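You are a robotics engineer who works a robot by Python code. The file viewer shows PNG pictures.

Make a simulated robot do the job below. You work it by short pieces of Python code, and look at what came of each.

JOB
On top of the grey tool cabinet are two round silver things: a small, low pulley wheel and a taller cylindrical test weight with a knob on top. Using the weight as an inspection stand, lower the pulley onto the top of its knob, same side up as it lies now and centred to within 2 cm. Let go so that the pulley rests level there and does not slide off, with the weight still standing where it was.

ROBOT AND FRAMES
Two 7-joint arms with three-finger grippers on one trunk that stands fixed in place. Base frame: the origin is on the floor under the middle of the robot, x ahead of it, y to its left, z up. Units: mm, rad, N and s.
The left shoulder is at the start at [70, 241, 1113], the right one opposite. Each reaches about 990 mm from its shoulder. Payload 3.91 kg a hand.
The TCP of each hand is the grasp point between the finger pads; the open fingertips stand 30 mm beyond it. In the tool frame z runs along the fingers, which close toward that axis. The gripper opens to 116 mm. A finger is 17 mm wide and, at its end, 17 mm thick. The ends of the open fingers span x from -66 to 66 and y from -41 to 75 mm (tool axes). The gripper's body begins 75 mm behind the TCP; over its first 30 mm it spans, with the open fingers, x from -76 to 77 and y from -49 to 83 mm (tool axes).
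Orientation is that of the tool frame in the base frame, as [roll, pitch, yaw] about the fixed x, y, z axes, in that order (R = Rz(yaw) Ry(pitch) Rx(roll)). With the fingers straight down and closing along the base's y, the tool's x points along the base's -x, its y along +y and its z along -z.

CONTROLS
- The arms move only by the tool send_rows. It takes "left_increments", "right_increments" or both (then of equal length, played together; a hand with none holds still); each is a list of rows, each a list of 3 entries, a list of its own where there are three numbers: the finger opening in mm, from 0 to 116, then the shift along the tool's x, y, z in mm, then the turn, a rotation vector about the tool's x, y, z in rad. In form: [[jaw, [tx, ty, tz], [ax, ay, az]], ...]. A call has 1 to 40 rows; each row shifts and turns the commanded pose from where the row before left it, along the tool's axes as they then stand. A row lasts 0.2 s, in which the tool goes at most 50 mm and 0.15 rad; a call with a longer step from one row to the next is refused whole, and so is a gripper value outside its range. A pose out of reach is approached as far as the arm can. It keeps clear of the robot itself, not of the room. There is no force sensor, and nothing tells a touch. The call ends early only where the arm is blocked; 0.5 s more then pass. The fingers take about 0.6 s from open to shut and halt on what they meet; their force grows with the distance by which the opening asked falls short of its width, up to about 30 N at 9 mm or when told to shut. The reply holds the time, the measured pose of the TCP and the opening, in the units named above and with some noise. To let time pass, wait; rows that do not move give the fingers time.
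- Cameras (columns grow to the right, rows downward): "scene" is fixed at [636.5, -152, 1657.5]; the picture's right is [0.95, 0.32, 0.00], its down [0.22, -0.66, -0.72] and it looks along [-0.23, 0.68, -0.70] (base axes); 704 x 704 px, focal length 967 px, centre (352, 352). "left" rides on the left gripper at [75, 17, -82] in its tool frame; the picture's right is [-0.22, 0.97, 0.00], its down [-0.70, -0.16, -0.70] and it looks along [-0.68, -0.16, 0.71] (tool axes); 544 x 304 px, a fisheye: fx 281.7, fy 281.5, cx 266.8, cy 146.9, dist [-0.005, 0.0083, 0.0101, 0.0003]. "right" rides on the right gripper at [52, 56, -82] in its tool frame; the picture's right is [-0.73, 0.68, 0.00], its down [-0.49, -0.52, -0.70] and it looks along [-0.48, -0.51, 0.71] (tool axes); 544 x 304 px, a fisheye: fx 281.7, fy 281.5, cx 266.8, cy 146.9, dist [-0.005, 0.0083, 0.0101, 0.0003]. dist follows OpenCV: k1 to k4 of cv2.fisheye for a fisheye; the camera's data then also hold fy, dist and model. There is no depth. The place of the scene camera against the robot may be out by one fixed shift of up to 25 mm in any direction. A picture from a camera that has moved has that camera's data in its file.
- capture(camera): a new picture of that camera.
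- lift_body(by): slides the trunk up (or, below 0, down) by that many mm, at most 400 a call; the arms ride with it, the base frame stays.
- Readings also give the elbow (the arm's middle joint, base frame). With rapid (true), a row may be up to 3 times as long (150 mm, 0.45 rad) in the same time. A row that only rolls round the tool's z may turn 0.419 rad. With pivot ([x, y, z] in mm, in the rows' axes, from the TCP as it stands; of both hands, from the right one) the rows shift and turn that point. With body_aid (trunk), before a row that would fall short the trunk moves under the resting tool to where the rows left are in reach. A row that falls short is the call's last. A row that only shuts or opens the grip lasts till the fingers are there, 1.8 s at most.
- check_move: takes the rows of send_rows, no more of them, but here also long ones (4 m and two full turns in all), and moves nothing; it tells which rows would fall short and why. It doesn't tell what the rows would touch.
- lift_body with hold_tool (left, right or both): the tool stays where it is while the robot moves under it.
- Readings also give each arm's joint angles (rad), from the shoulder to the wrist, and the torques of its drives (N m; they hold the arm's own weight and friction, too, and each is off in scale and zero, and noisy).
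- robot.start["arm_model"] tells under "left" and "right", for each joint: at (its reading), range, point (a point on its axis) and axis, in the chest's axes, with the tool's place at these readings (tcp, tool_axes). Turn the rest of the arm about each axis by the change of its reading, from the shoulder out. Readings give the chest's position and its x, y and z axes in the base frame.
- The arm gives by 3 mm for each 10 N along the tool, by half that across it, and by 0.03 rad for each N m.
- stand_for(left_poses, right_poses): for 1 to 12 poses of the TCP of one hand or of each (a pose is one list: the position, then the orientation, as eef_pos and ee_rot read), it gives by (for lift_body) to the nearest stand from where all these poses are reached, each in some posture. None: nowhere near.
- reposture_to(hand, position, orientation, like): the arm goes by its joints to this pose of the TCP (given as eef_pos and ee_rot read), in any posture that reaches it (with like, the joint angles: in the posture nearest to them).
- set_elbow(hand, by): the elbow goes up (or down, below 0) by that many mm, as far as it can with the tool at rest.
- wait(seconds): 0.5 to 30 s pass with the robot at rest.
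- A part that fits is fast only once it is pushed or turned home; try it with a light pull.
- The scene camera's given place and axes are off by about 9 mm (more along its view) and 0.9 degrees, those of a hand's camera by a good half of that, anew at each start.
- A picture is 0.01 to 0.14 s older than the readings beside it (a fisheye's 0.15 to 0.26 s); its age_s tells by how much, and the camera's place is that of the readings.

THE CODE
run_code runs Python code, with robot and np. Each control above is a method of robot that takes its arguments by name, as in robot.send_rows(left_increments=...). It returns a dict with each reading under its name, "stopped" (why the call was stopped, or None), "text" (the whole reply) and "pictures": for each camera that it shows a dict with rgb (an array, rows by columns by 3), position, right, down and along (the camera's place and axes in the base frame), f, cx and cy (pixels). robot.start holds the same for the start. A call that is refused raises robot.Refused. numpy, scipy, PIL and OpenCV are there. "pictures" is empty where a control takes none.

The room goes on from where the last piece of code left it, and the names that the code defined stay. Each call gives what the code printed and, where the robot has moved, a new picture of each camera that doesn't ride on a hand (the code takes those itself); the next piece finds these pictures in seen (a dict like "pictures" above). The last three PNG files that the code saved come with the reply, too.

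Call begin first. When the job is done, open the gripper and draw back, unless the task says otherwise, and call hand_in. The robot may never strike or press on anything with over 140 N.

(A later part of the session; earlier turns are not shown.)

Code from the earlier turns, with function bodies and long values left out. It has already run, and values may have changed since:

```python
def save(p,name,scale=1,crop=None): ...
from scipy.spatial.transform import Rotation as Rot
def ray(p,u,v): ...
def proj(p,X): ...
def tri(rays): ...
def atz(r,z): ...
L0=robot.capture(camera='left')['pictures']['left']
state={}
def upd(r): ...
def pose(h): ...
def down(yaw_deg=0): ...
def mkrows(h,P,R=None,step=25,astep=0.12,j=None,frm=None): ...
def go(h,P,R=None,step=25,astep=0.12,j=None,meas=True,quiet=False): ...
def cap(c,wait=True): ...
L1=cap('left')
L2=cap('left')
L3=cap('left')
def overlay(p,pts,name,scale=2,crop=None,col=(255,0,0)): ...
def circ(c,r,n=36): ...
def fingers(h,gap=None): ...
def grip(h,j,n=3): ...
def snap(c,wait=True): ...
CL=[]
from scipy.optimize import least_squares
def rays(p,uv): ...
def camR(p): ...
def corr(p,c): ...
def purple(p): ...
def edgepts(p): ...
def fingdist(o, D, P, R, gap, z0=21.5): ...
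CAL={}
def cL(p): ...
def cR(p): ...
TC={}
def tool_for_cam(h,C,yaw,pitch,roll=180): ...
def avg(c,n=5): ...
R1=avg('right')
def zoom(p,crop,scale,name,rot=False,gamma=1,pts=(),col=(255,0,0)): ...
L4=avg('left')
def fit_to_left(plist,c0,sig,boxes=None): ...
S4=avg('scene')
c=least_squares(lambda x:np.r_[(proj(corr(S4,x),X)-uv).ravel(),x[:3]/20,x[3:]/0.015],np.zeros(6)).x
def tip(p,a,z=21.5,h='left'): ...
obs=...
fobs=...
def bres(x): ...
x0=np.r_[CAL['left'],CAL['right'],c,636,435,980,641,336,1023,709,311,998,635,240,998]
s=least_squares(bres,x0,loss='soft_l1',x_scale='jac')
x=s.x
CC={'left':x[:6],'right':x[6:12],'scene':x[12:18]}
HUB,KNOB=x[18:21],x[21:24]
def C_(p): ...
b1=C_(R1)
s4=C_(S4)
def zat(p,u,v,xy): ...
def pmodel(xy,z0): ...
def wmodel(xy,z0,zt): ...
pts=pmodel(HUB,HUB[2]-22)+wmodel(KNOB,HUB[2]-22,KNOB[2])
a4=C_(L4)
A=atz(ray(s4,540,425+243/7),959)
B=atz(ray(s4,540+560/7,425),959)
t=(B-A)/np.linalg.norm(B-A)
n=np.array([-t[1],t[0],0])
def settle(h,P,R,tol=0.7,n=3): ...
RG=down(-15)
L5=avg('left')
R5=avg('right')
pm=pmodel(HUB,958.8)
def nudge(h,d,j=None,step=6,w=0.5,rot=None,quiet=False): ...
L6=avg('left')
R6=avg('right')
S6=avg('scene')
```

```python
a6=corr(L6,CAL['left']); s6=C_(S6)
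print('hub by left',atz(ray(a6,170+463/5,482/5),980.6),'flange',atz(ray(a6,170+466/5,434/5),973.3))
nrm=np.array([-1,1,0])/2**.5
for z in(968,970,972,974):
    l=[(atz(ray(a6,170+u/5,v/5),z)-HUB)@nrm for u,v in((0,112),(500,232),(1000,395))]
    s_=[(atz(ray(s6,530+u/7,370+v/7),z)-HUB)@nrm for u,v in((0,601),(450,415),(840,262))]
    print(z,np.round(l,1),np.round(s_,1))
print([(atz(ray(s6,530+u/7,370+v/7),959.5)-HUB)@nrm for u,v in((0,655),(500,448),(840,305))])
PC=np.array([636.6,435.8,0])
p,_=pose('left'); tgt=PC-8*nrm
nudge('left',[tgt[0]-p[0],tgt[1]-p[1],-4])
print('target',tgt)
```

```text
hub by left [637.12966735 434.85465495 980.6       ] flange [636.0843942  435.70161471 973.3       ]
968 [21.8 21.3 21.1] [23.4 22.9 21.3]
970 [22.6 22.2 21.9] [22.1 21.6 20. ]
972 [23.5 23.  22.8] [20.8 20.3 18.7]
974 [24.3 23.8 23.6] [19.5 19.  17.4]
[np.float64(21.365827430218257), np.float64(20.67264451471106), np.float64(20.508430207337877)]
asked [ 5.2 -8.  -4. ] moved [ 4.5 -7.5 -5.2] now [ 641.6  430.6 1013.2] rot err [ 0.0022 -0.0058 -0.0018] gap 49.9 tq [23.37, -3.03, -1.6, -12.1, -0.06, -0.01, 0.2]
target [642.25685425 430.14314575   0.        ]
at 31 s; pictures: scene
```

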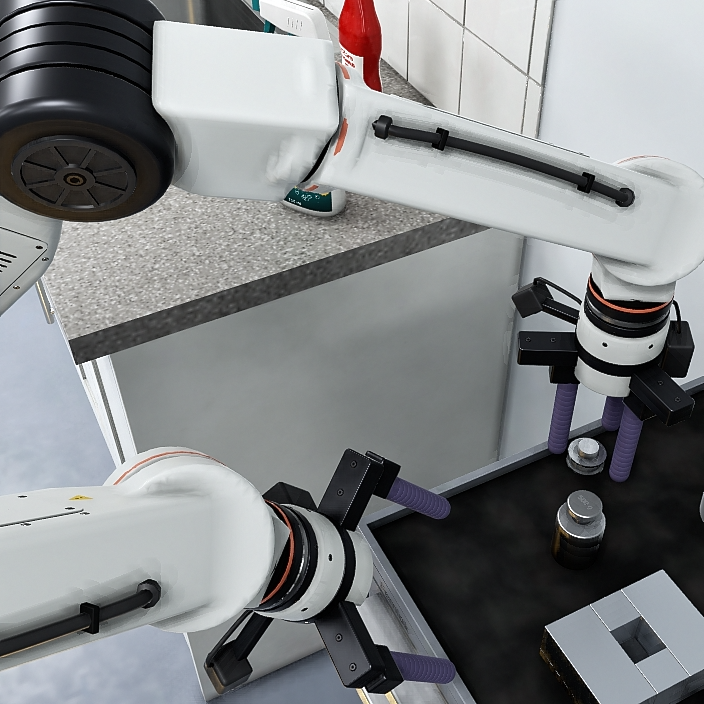

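```python
nudge('left',[0.5,-0.5,-12],step=4)
p,_=pose('left')
nudge('left',[0.7*(tgt[0]-p[0]),0.7*(tgt[1]-p[1]),994-p[2]],step=3)
def look(pts=()):
    global Lx,Rx,Sx
    Lx=avg('left',3);Rx=avg('right',3);Sx=avg('scene',3)
    P,R=pose('left'); c=P+R.apply([0,0,20]); f=list(pts)+fingers('left')
    for p,half,sc_,nm,rot in((corr(Lx,CAL['left']),100,4,'z.png',False),(C_(Rx),45,10,'z2.png',True),(C_(Sx),65,7,'z3.png',False)):
        u,v=proj(p,c)[0].astype(int)
        zoom(p,(u-half,max(0,v-half),u+half,v+half),sc_,nm,pts=f,rot=rot,gamma=.7)
pm=pmodel(PC,958.8)
look(pm)
```

```text
asked [  0.5  -0.5 -12. ] moved [  0.5  -2.2 -12.6] now [ 642.1  428.4 1000.6] rot err [ 0.0022 -0.0058 -0.0018] gap 49.9 tq [23.82, -3.17, -1.23, -12.05, -0.11, 0.07, 0.2]
asked [ 0.1  1.2 -6.6] moved [-0.3  3.1 -6. ] now [641.8 431.5 994.6] rot err [ 0.0022 -0.0058 -0.0018] gap 49.9 tq [23.04, -3.58, -1.13, -11.97, -0.12, 0.09, 0.23]
at 34 s; pictures: scene, z.png, z2.png, z3.png
```

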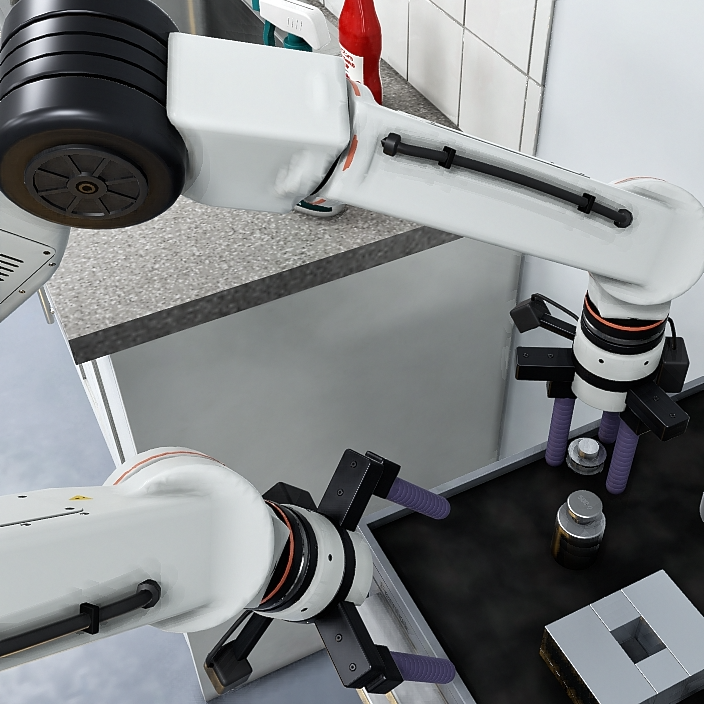

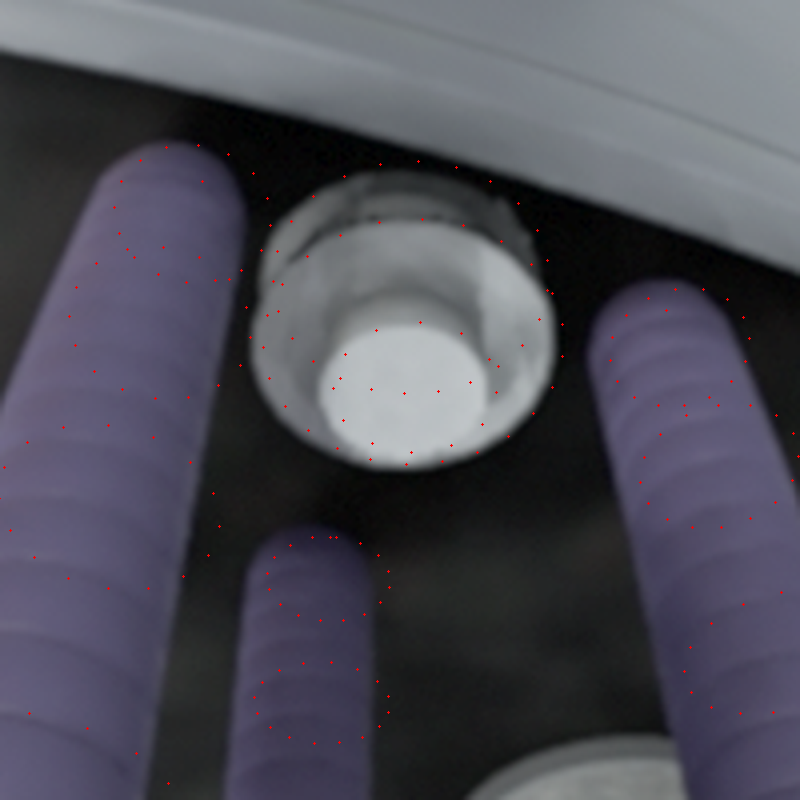

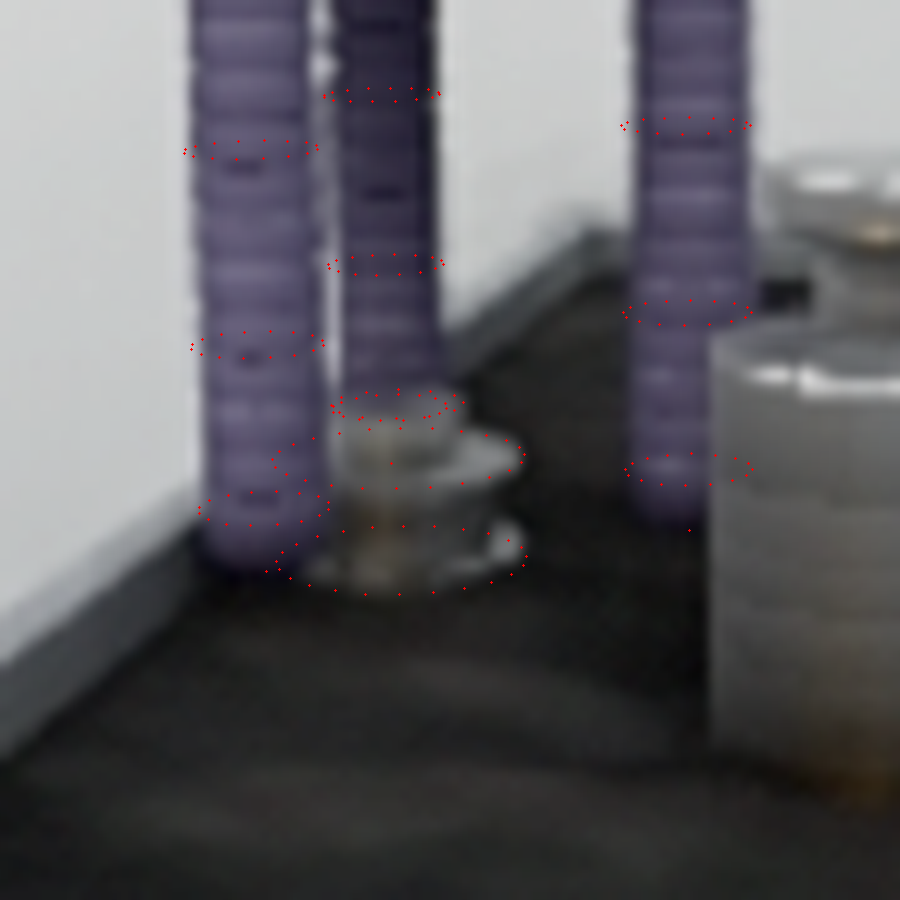

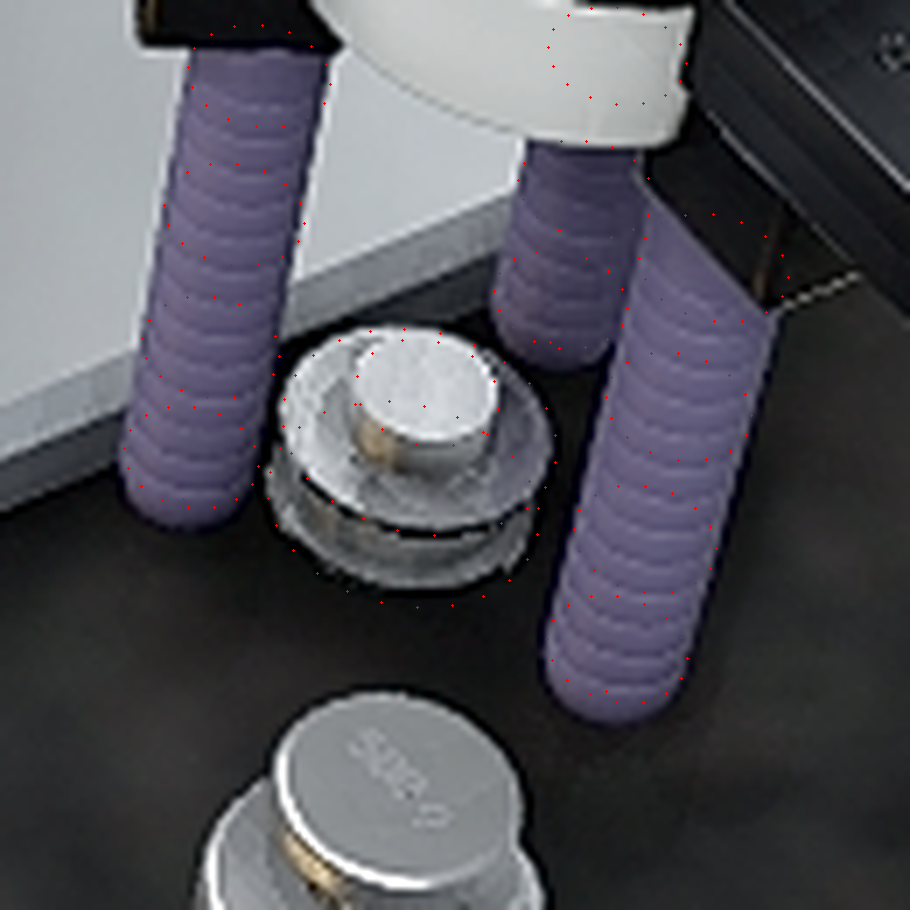

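```python
r=robot.capture(camera='left'); print(r['text']); print([k for k in r])
def rel(p,h='left'):
    P,R=p['poses'][h]
    return R.inv().apply(p['position']-P).round(1),(R.inv()*Rot.from_matrix(camR(p))).as_rotvec().round(4)
for p in CL+[L4,L5,L6,Lx]: print(rel(p),p['poses']['left'][1].as_euler('xyz').round(3))
for i in range(3):
    r=upd(robot.wait(seconds=0.5)); print(r['left_eef_pos'],r['left_ee_rot'],r['left_joint angles'])
```

```text
taken
['stopped', 'text', 'taken', 'pictures']
(array([ 74.8,  18.4, -81.9]), array([-0.5503, -0.6918,  1.6972])) [ 3.136  0.002 -3.138]
(array([ 75.2,  18.1, -82.5]), array([-0.5524, -0.6921,  1.6957])) [-3.141  0.001 -3.139]
(array([ 75.3,  18.1, -82.4]), array([-0.5535, -0.6909,  1.6963])) [-3.139  0.    -3.139]
(array([ 74.6,  18.1, -82.7]), array([-0.5499, -0.6937,  1.6965])) [ 3.141 -0.002 -3.139]
(array([ 75.6,  18. , -84.5]), array([-0.5521, -0.6916,  1.6965])) [-3.141  0.004 -3.139]
(array([ 74.4,  17.5, -83.4]), array([-0.5499, -0.6936,  1.6952])) [-3.141 -0.001  2.88 ]
(array([ 74.1,  16.9, -81.5]), array([-0.5519, -0.6929,  1.6927])) [3.138 0.005 2.878]
(array([ 75.1,  15.7, -82.9]), array([-0.5509, -0.6924,  1.6919])) [3.138 0.005 2.878]
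[641.8, 431.5, 994.7] [3.138, 0.005, 2.878] [2.447, -0.042, -0.517, 1.478, 0.754, -1.265, -0.496]
[641.8, 431.5, 994.6] [3.138, 0.005, 2.878] [2.447, -0.042, -0.517, 1.478, 0.754, -1.265, -0.496]
[641.8, 431.5, 994.6] [3.138, 0.005, 2.878] [2.447, -0.042, -0.517, 1.478, 0.754, -1.265, -0.496]
at 36 s; pictures: scene
```

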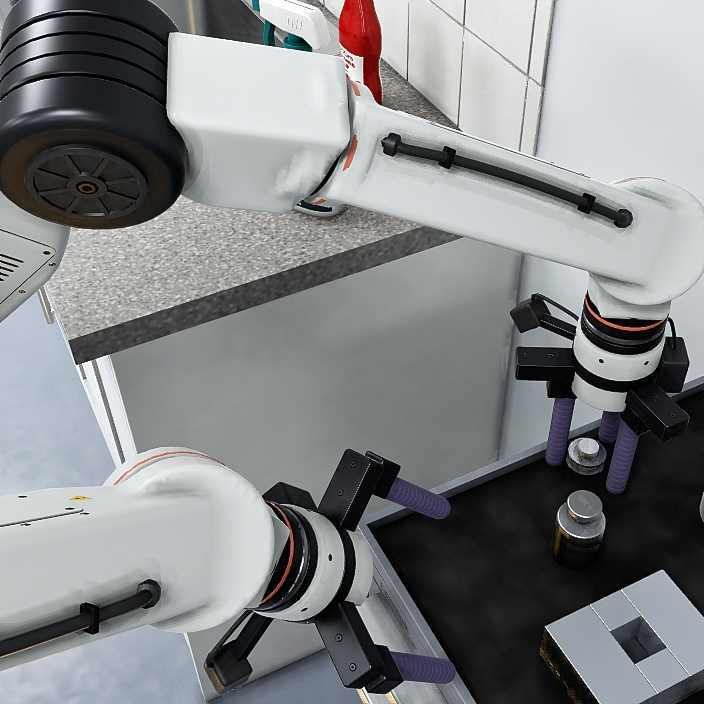

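```python
# refit the camera in the tool frame purely from finger outlines (no pose readings)
def toolcam(p,pos,Rm):
    q=dict(p); q['position']=pos; q['right'],q['down'],q['along']=Rm.as_matrix().T; return q
pl=CL+[L4,L5,L6,Lx]; E=[edgepts(p) for p in pl]; Ds=[rays(p,e) for p,e in zip(pl,E)]
def res(x):
    out=[]
    for p,D in zip(pl,Ds):
        d,z,t=fingdist(x[:3],Rot.from_rotvec(x[3:6]).apply(D),np.zeros(3),Rot.identity(),p['gaps']['left'],30-x[6])
        out.append((d-x[6])/t*p['f']*(z>-55))
    return np.concatenate(out)
x=np.r_[TC['left'][0],TC['left'][1].as_rotvec(),8.5]
for fs in (1,0.5): x=least_squares(res,x,loss='cauchy',f_scale=fs,x_scale=[1,1,1,.01,.01,.01,1]).x
print(x.round(4),np.median(abs(res(x))),TC['left'][0])
TL=(x[:3],Rot.from_rotvec(x[3:6]))
def tool_from_cam(p):
    q=corr(p,CAL['left']); R=Rot.from_matrix(camR(q))*TL[1].inv(); return q['position']-R.apply(TL[0]),R
for p in (L5,L6,Lx):
    P,R=tool_from_cam(p); print(P.round(1),p['poses']['left'][0],(R*RG.inv()).as_rotvec().round(4))
def bright_circle(p,c0,r0,name=None,free_z=True):
    # fit a horizontal circle's edge in a hand picture; p has base-frame pose
    from scipy.ndimage import map_coordinates,gaussian_filter1d
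    g=p['rgb'].astype(float).mean(2); c=np.array(c0,float); r=r0
    for it in range(3):
        rs=np.arange(-2.5,2.51,0.1); pts=[]
        for a in np.linspace(0,2*np.pi,48,endpoint=False):
            X=c+np.outer(r+rs,[np.cos(a),np.sin(a),0]); uv=proj(p,X)-0.5
            v=map_coordinates(g,[uv[:,1],uv[:,0]],order=1); d=-np.gradient(gaussian_filter1d(v,2)); i=d.argmax()
            if 1<i<len(rs)-2 and d[i]>0.6: pts.append(X[i,:2])
        pts=np.array(pts)
        s=least_squares(lambda x:np.linalg.norm(pts-x[:2],axis=1)-x[2],[c[0],c[1],r],loss='cauchy',f_scale=0.2).x
        c[:2]=s[:2]; r=s[2]
    return c,r,len(pts)
for p in (L4,L5,L6,Lx):
    q=corr(p,CAL['left']); print(bright_circle(q,[636.5,435.5,980.6],9),bright_circle(q,[636.5,435.5,973.3],17.3))
```

```text
[ 79.6318  18.4913 -84.2626  -0.5498  -0.6905   1.6949   8.5251] 0.29519976693579086 [ 79.21190856  19.09736788 -84.44241391]
[ 636.9  435.  1039. ] [ 636.7  435.8 1037.6] [-0.002   0.0056 -0.0026]
[ 637.6  436.7 1017.9] [ 637.1  438.1 1018.4] [ 0.0007 -0.0024 -0.0018]
[641.  429.3 995.5] [641.8 431.5 994.6] [ 0.0005 -0.0014 -0.0011]
(array([636.20127457, 435.71435355, 980.6       ]), np.float64(9.033393730470808), 48) (array([636.24187469, 435.54472145, 973.3       ]), np.float64(17.593402056308946), 48)
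(array([636.86229911, 433.81082425, 980.6       ]), np.float64(9.14108088046236), 48) (array([636.8505448, 433.8936112, 973.3      ]), np.float64(17.38893971326935), 48)
(array([637.09676156, 434.65290172, 980.6       ]), np.float64(9.077376391547942), 48) (array([636.94861194, 434.8905254 , 973.3       ]), np.float64(17.202399667807914), 48)
(array([637.52613257, 434.26220886, 980.6       ]), np.float64(9.791237946105705), 48) (array([636.31007244, 434.57823092, 973.3       ]), np.float64(17.31508148632153), 48)
at 36 s; pictures: none, as the robot has not moved
```

```python
def pul_off(p=None):
    p=p or avg('left',3); q=corr(p,CAL['left']); P,R=tool_from_cam(p)
    c,r,n=bright_circle(q,[636.5,434.6,973.3],17.3)
    d=c-P; print('tool',P.round(1),'pulley',c.round(1),round(r,1),n,'offset normal %.1f lateral %.1f'%(d@nrm,d[:2]@[.7071,.7071]))
    return d
grip('left',45)
nudge('left',list(3.5*nrm[:2])+[-2],step=2)
d=pul_off()
```

```text
asked [-2.5  2.5 -2. ] moved [-1.7  0.6 -1.5] now [639.9 432.3 993.3] rot err [ 0.0017 -0.0036 -0.0018] gap 45.0 tq [22.66, -4.15, -1.07, -12.07, -0.05, 0.13, 0.22]
tool [640.2 431.5 992.2] pulley [636.5 435.5 973.3] 17.0 48 offset normal 5.4 lateral 0.2
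at 38 s; pictures: scene
```

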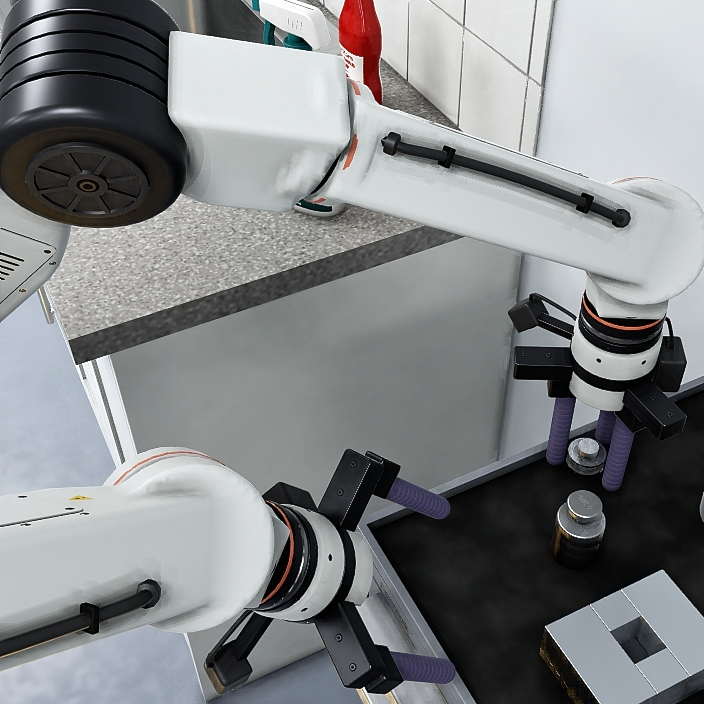

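```python
nudge('left',list(2*nrm[:2])+[0],step=2,j=41.5)
d=pul_off()
nudge('left',list((d@nrm-1.2)*nrm[:2])+[0],step=2,j=38.3)
d=pul_off()
look(pm)
```

```text
asked [-1.4  1.4  0. ] moved [-2.2  2.3 -0.6] now [637.7 434.6 992.7] rot err [-0.0002 -0.0031 -0.0018] gap 40.9 tq [22.8, -3.91, -1.02, -11.91, -0.08, 0.1, 0.2]
tool [637.8 434.4 992.2] pulley [636.1 436.9 973.3] 17.0 47 offset normal 3.0 lateral 0.5
asked [-1.2  1.2  0. ] moved [-0.4  0.4  0.1] now [637.3 435.  992.8] rot err [-0.0028 -0.0003 -0.0018] gap 38.2 tq [22.55, -3.55, -1.18, -12.1, -0.09, 0.0, 0.27]
tool [636.6 434.2 992. ] pulley [635.9 435.6 973.3] 16.8 47 offset normal 1.4 lateral 0.5
at 41 s; pictures: scene, z.png, z2.png, z3.png
```

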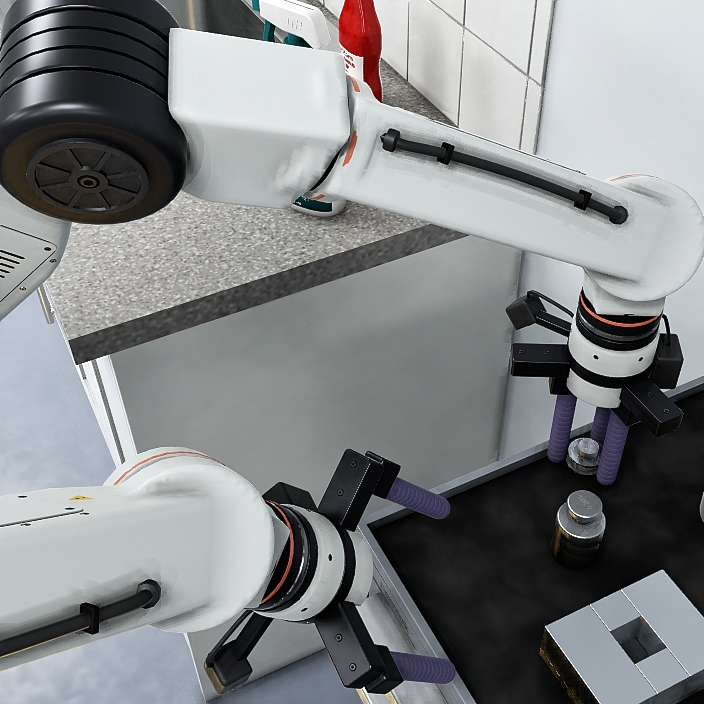

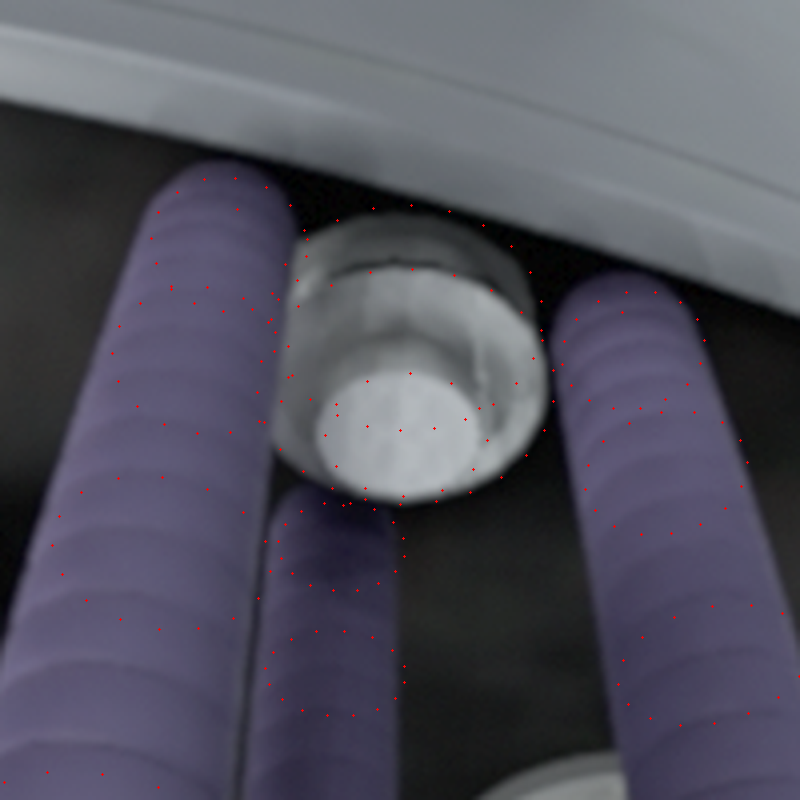

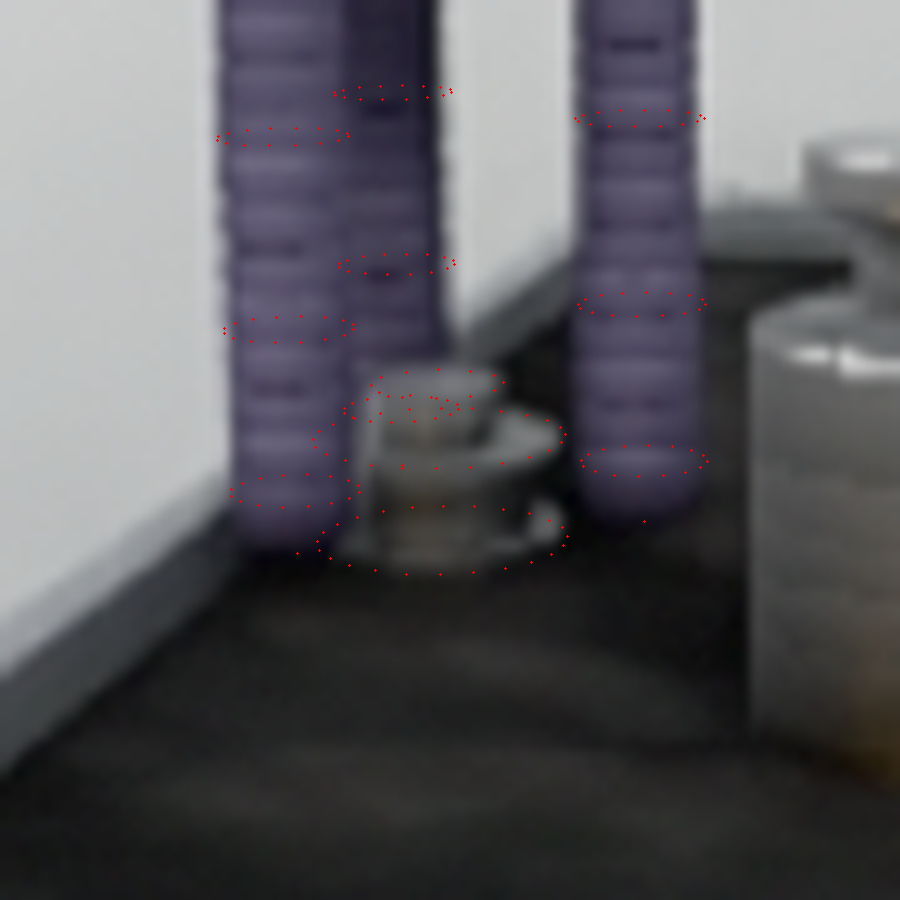

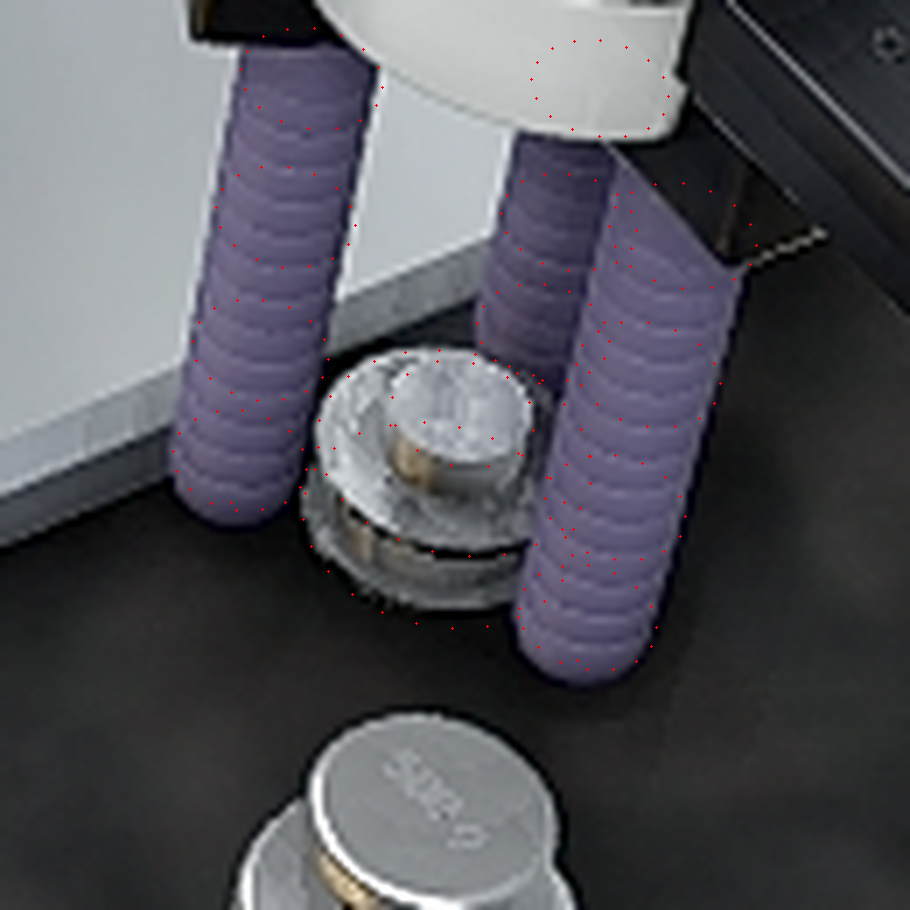

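```python
print(grip('left',33,4)); print(grip('left',28,4))
upd(robot.wait(seconds=0.5))
d=pul_off()
look(pm)
LG,RGp,SG=Lx,Rx,Sx
print(state['left_eef_pos'],state['left_finger_gap'],state['left_joint torques'])
```

```text
33.9
32.3
tool [636.4 435.  992. ] pulley [636.6 435.2 973.3] 16.9 34 offset normal -0.1 lateral 0.3
[635.8, 434.9, 992.3] 32.3 [22.92, -2.93, -1.34, -11.39, -0.23, 0.1, 0.24]
at 43 s; pictures: scene, z.png, z2.png, z3.png
```

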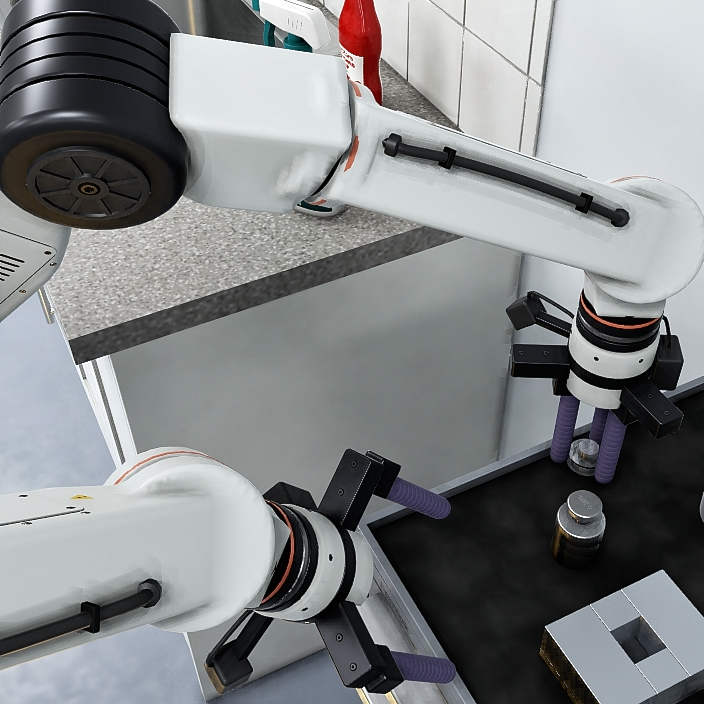

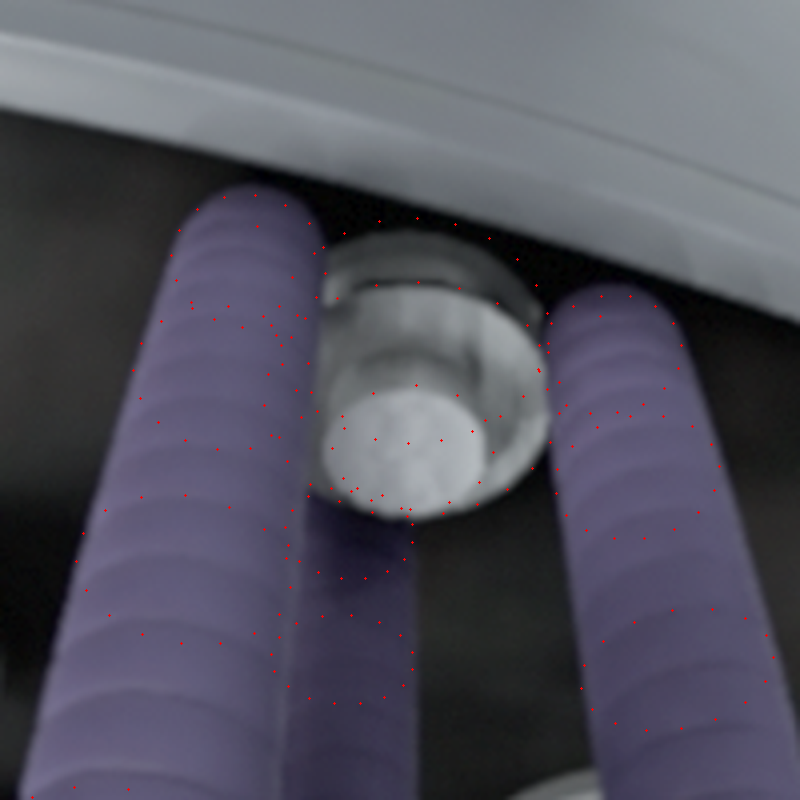

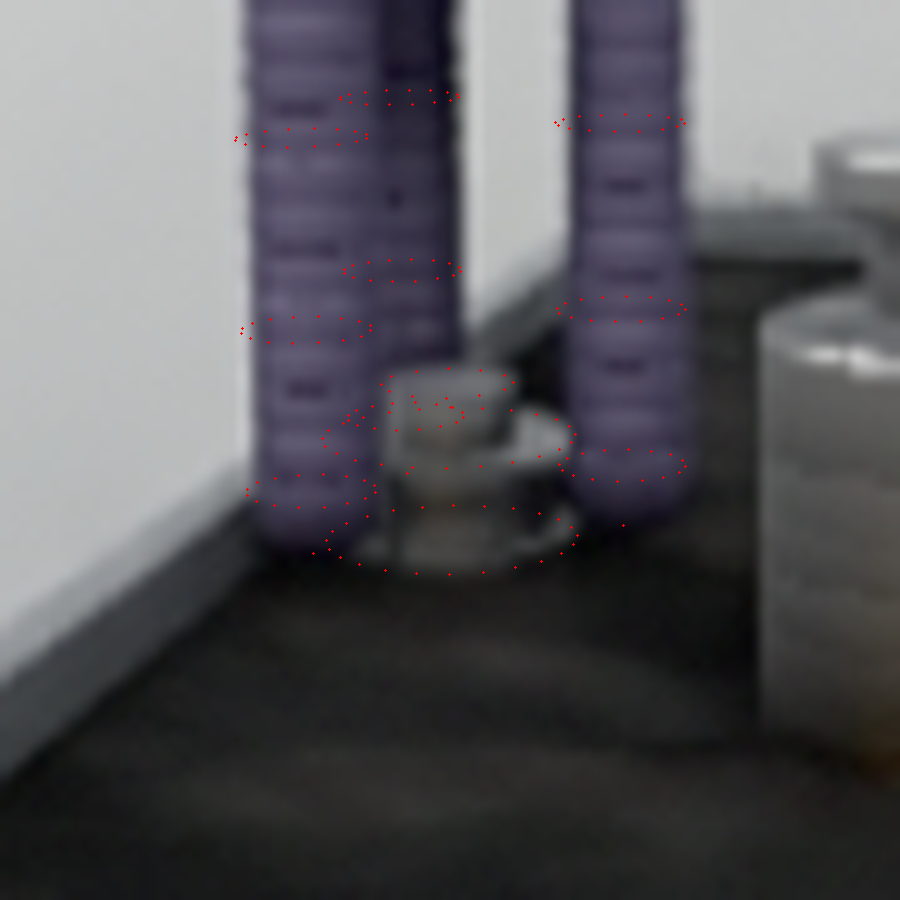

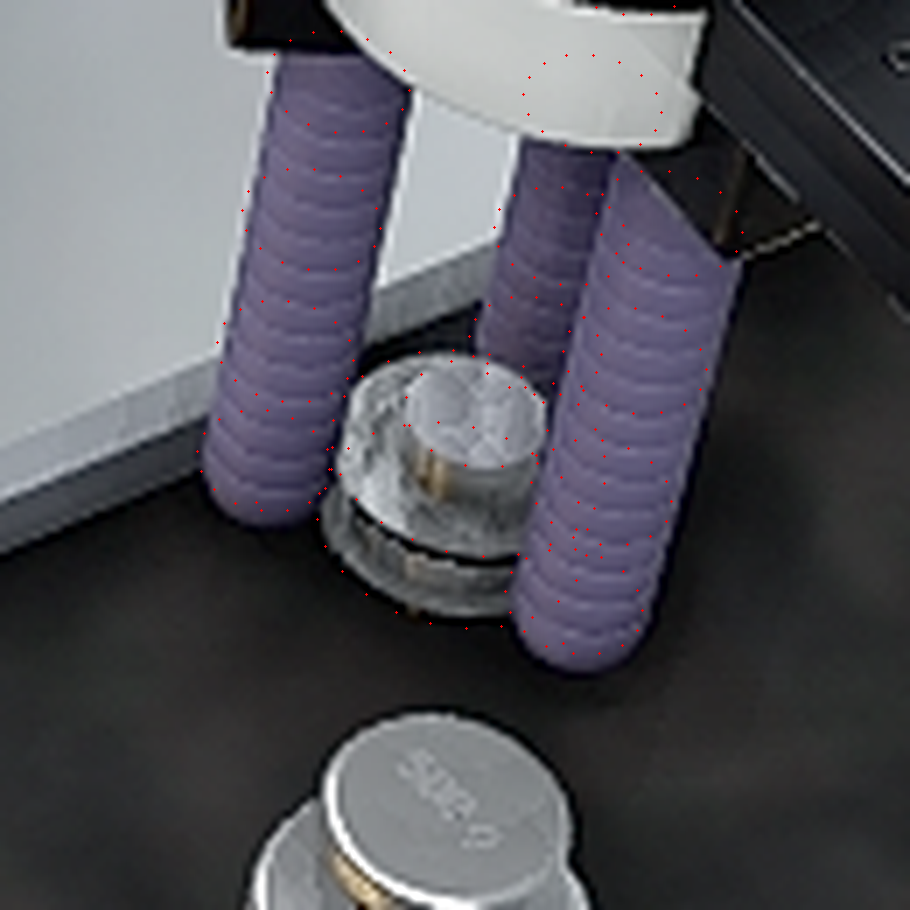

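```python
nudge('left',[2,-2,14],step=3.5)
nudge('left',[0,0,76],step=12)
P,_=pose('left')
def held(): 
    P,R=pose('left'); return pmodel(P,P[2]-33.4)
look(held())
print(state['left_finger_gap'])
```

```text
asked [ 2 -2 14] moved [ 2.3 -2.3 13.7] now [ 638.1  432.6 1006. ] rot err [ 0.0035  0.0032 -0.0008] gap 32.3 tq [22.81, -2.87, -1.3, -12.19, -0.09, 0.08, 0.24]
asked [ 0  0 76] moved [-0.9  0.8 74.2] now [ 637.2  433.4 1080.2] rot err [ 0.0035  0.0032 -0.0008] gap 32.3 tq [22.84, -3.85, -0.87, -12.59, -0.09, 0.11, 0.21]
32.3
at 48 s; pictures: scene, z.png, z2.png, z3.png
```

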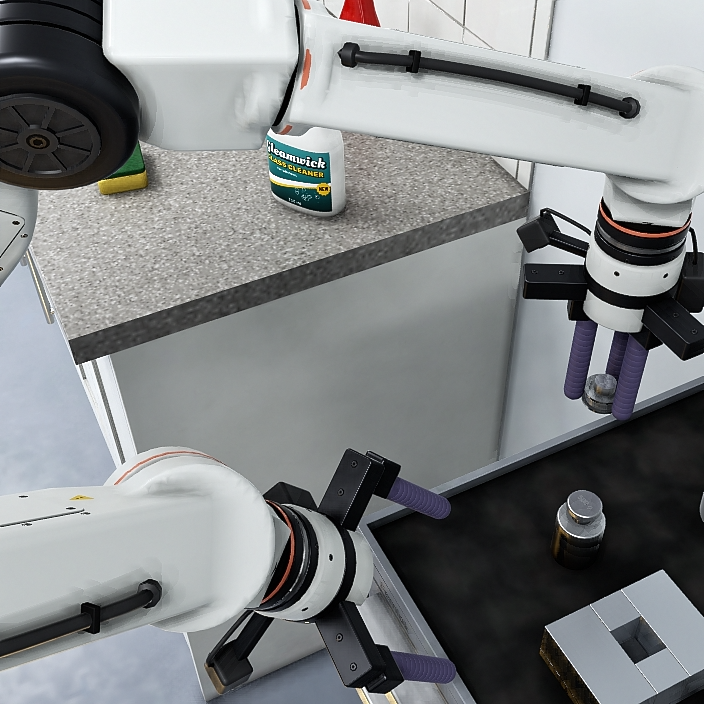

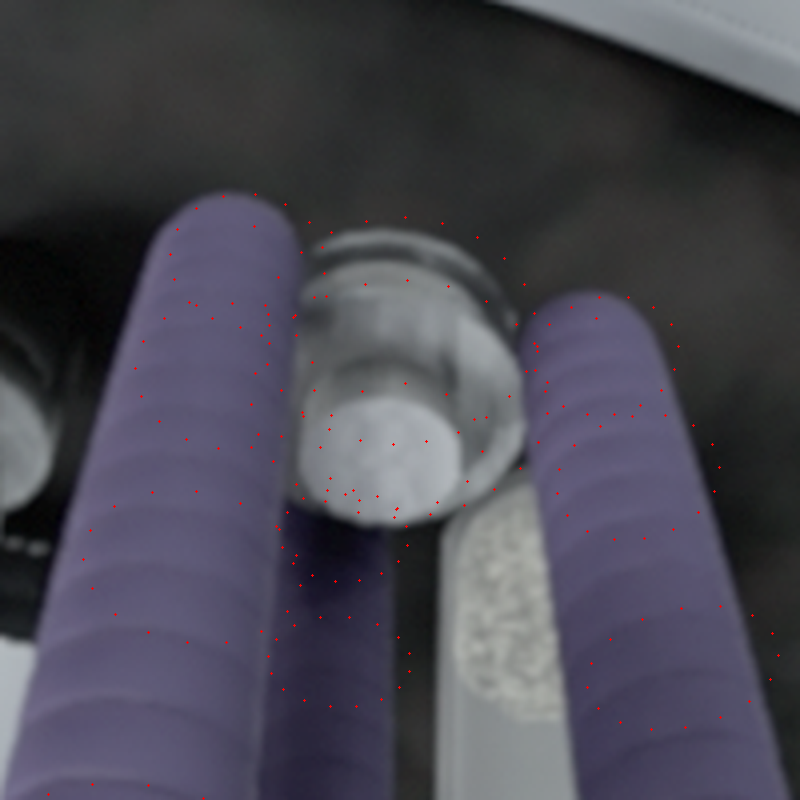

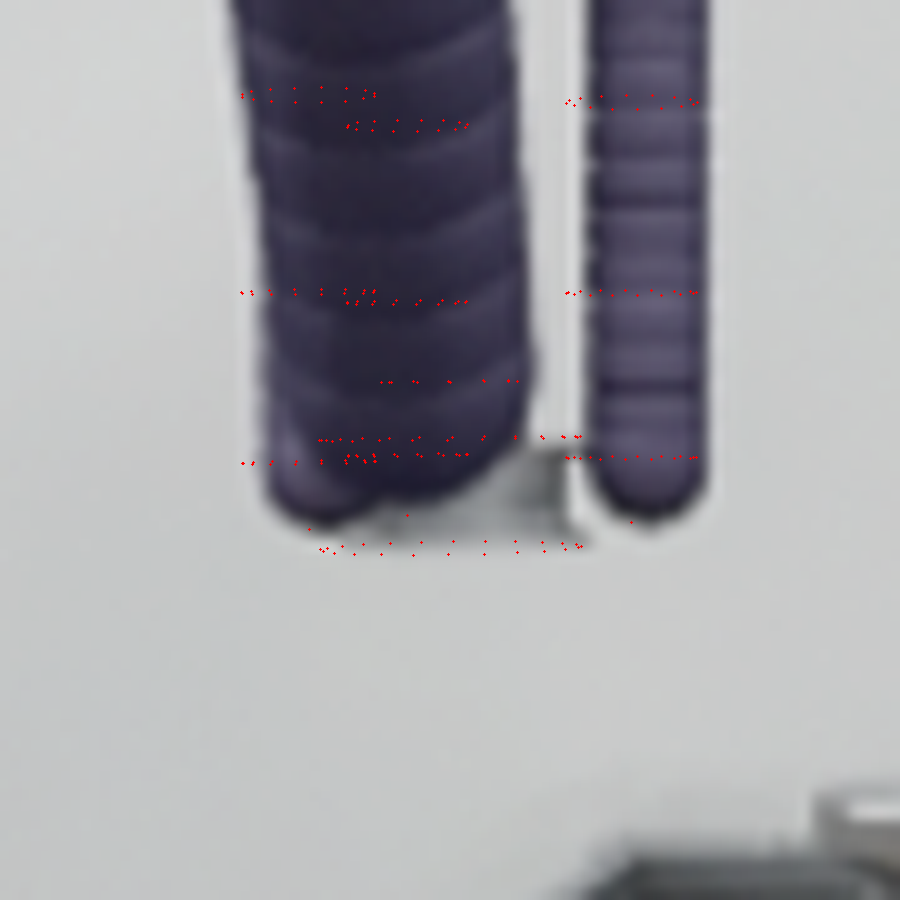

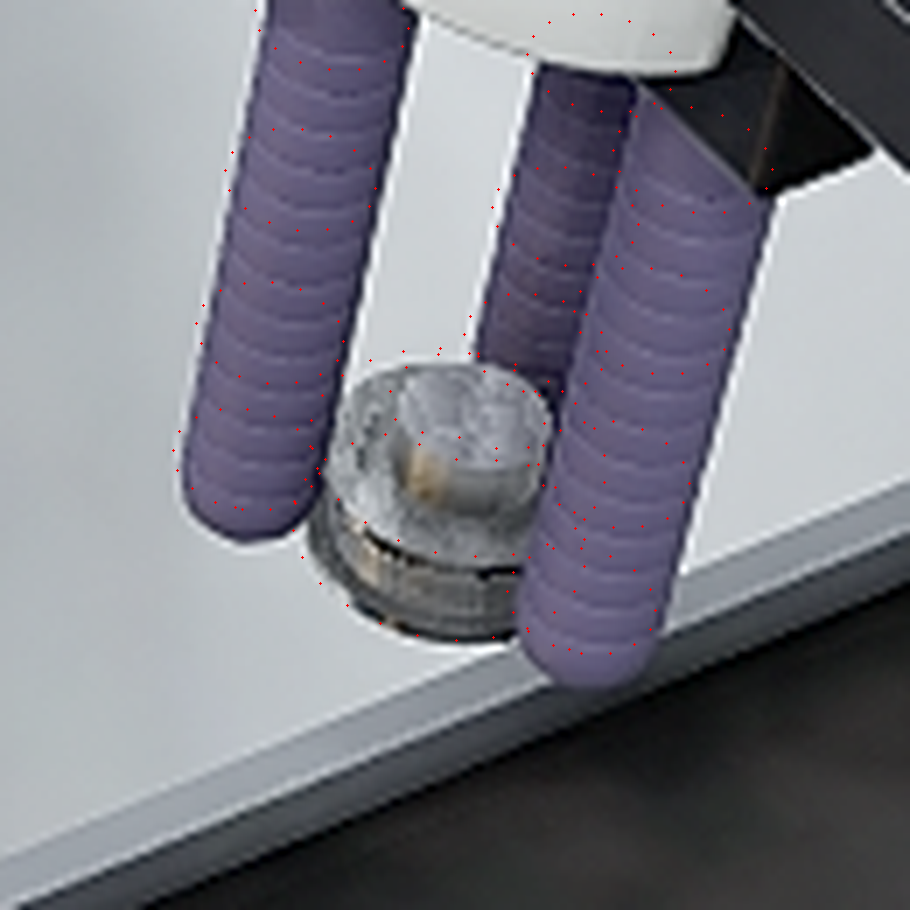

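```python
p,r=pose('left')
rows,_=mkrows('left',[KNOB[0],KNOB[1],1080],r,step=12,frm=(p,r))
print(robot.check_move(left_increments=rows)['text'])
nudge('left',[KNOB[0]-p[0],KNOB[1]-p[1],2],step=12)
p,r=pose('left')
nudge('left',[0.6*(KNOB[0]-p[0]),0.6*(KNOB[1]-p[1]),1068-p[2]],step=4)
kn=list(circ(KNOB,14,24))
look(held()+kn)
print(tool_from_cam(Lx)[0],(tool_from_cam(Lx)[1]*RG.inv()).as_rotvec())
```

```text
every row is in reach
asked [  5.1 -96.3   2. ] moved [  5.4 -97.9   5.5] now [ 642.6  335.5 1085.7] rot err [-0.0044  0.0012 -0.0008] gap 32.3 tq [21.71, 0.08, -1.71, -12.6, -0.03, 0.18, 0.2]
asked [ -0.2   0.9 -17.7] moved [ -0.2   2.2 -18.3] now [ 642.4  337.7 1067.4] rot err [-0.0025  0.0007 -0.0008] gap 32.3 tq [22.24, -0.33, -1.78, -12.5, -0.11, 0.05, 0.19]
[ 643.36113435  336.96327887 1068.30568089] [-0.00233725  0.00430743 -0.00228838]
at 52 s; pictures: scene, z.png, z2.png, z3.png
```

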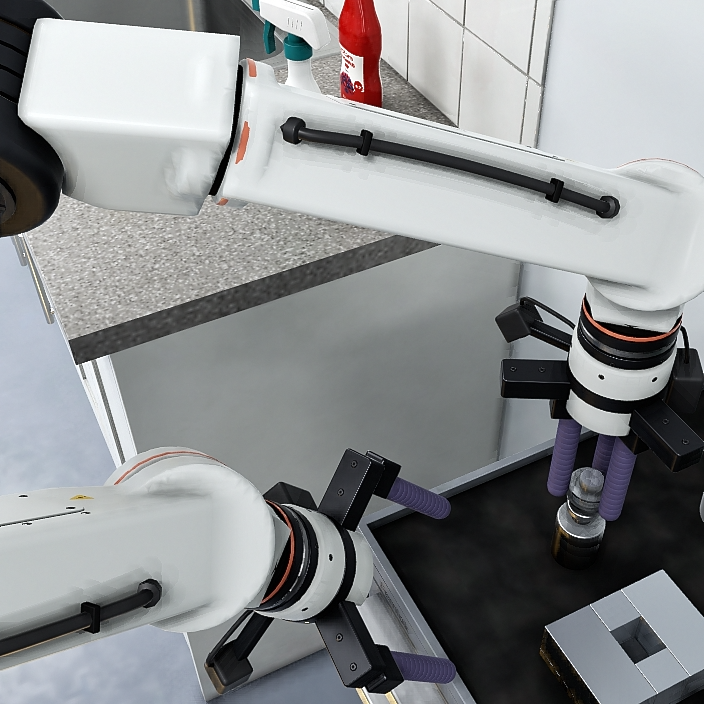

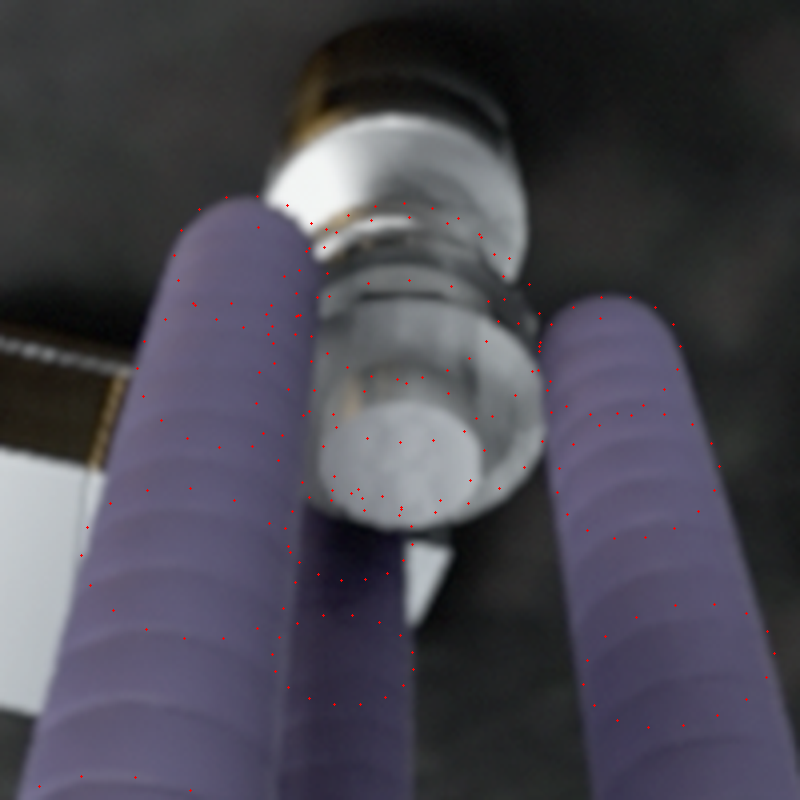

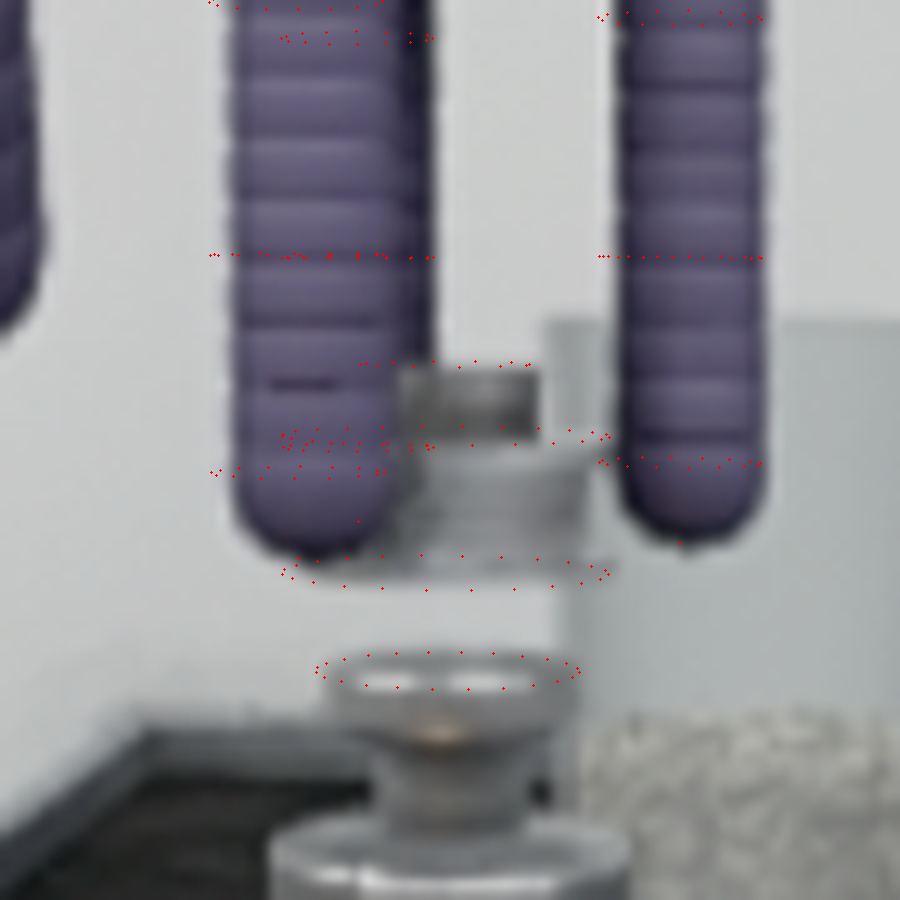

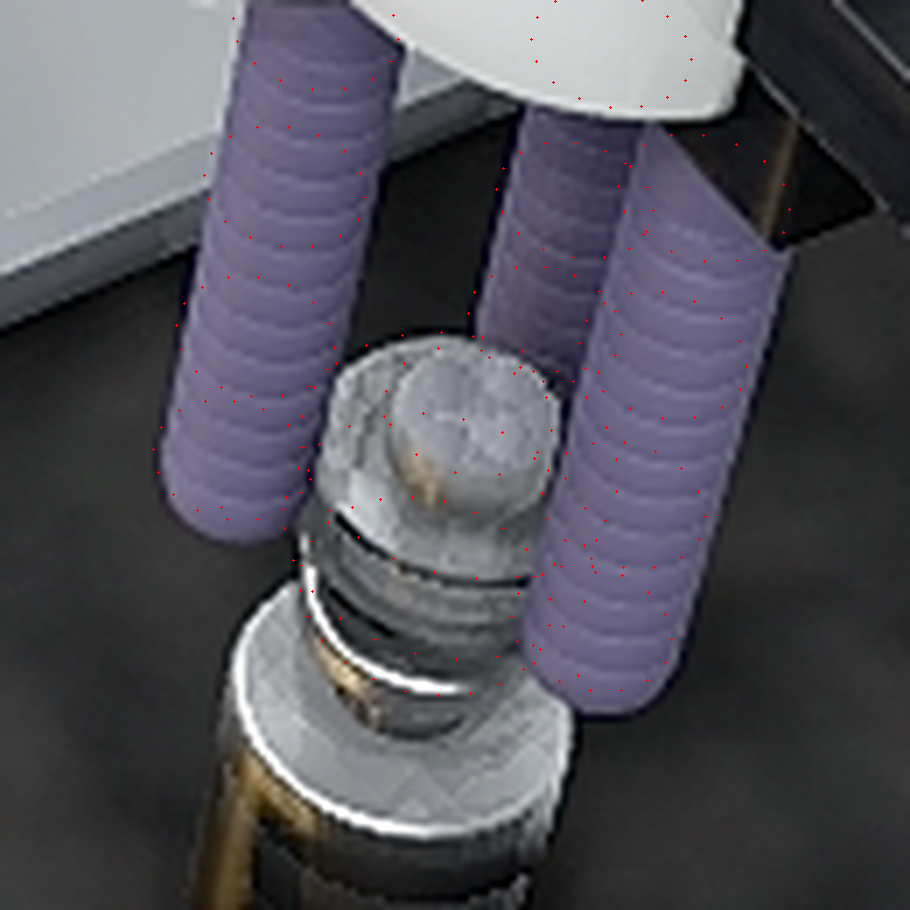

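```python
nudge('left',[-0.5,0.3,-8],step=2)
look()
zoom(Rx,(225,120,275,170),18,'z2.png',rot=True,gamma=.8)
print(tool_from_cam(Lx)[0])
```

```text
asked [-0.5  0.3 -8. ] moved [ 0.2  0.6 -8.2] now [ 642.6  338.3 1059.2] rot err [-0.0025  0.0007 -0.0008] gap 32.3 tq [22.31, -0.17, -1.53, -12.74, -0.07, 0.08, 0.19]
[ 643.17536712  337.66900668 1058.93184394]
at 54 s; pictures: scene, z.png, z3.png, z2.png
```

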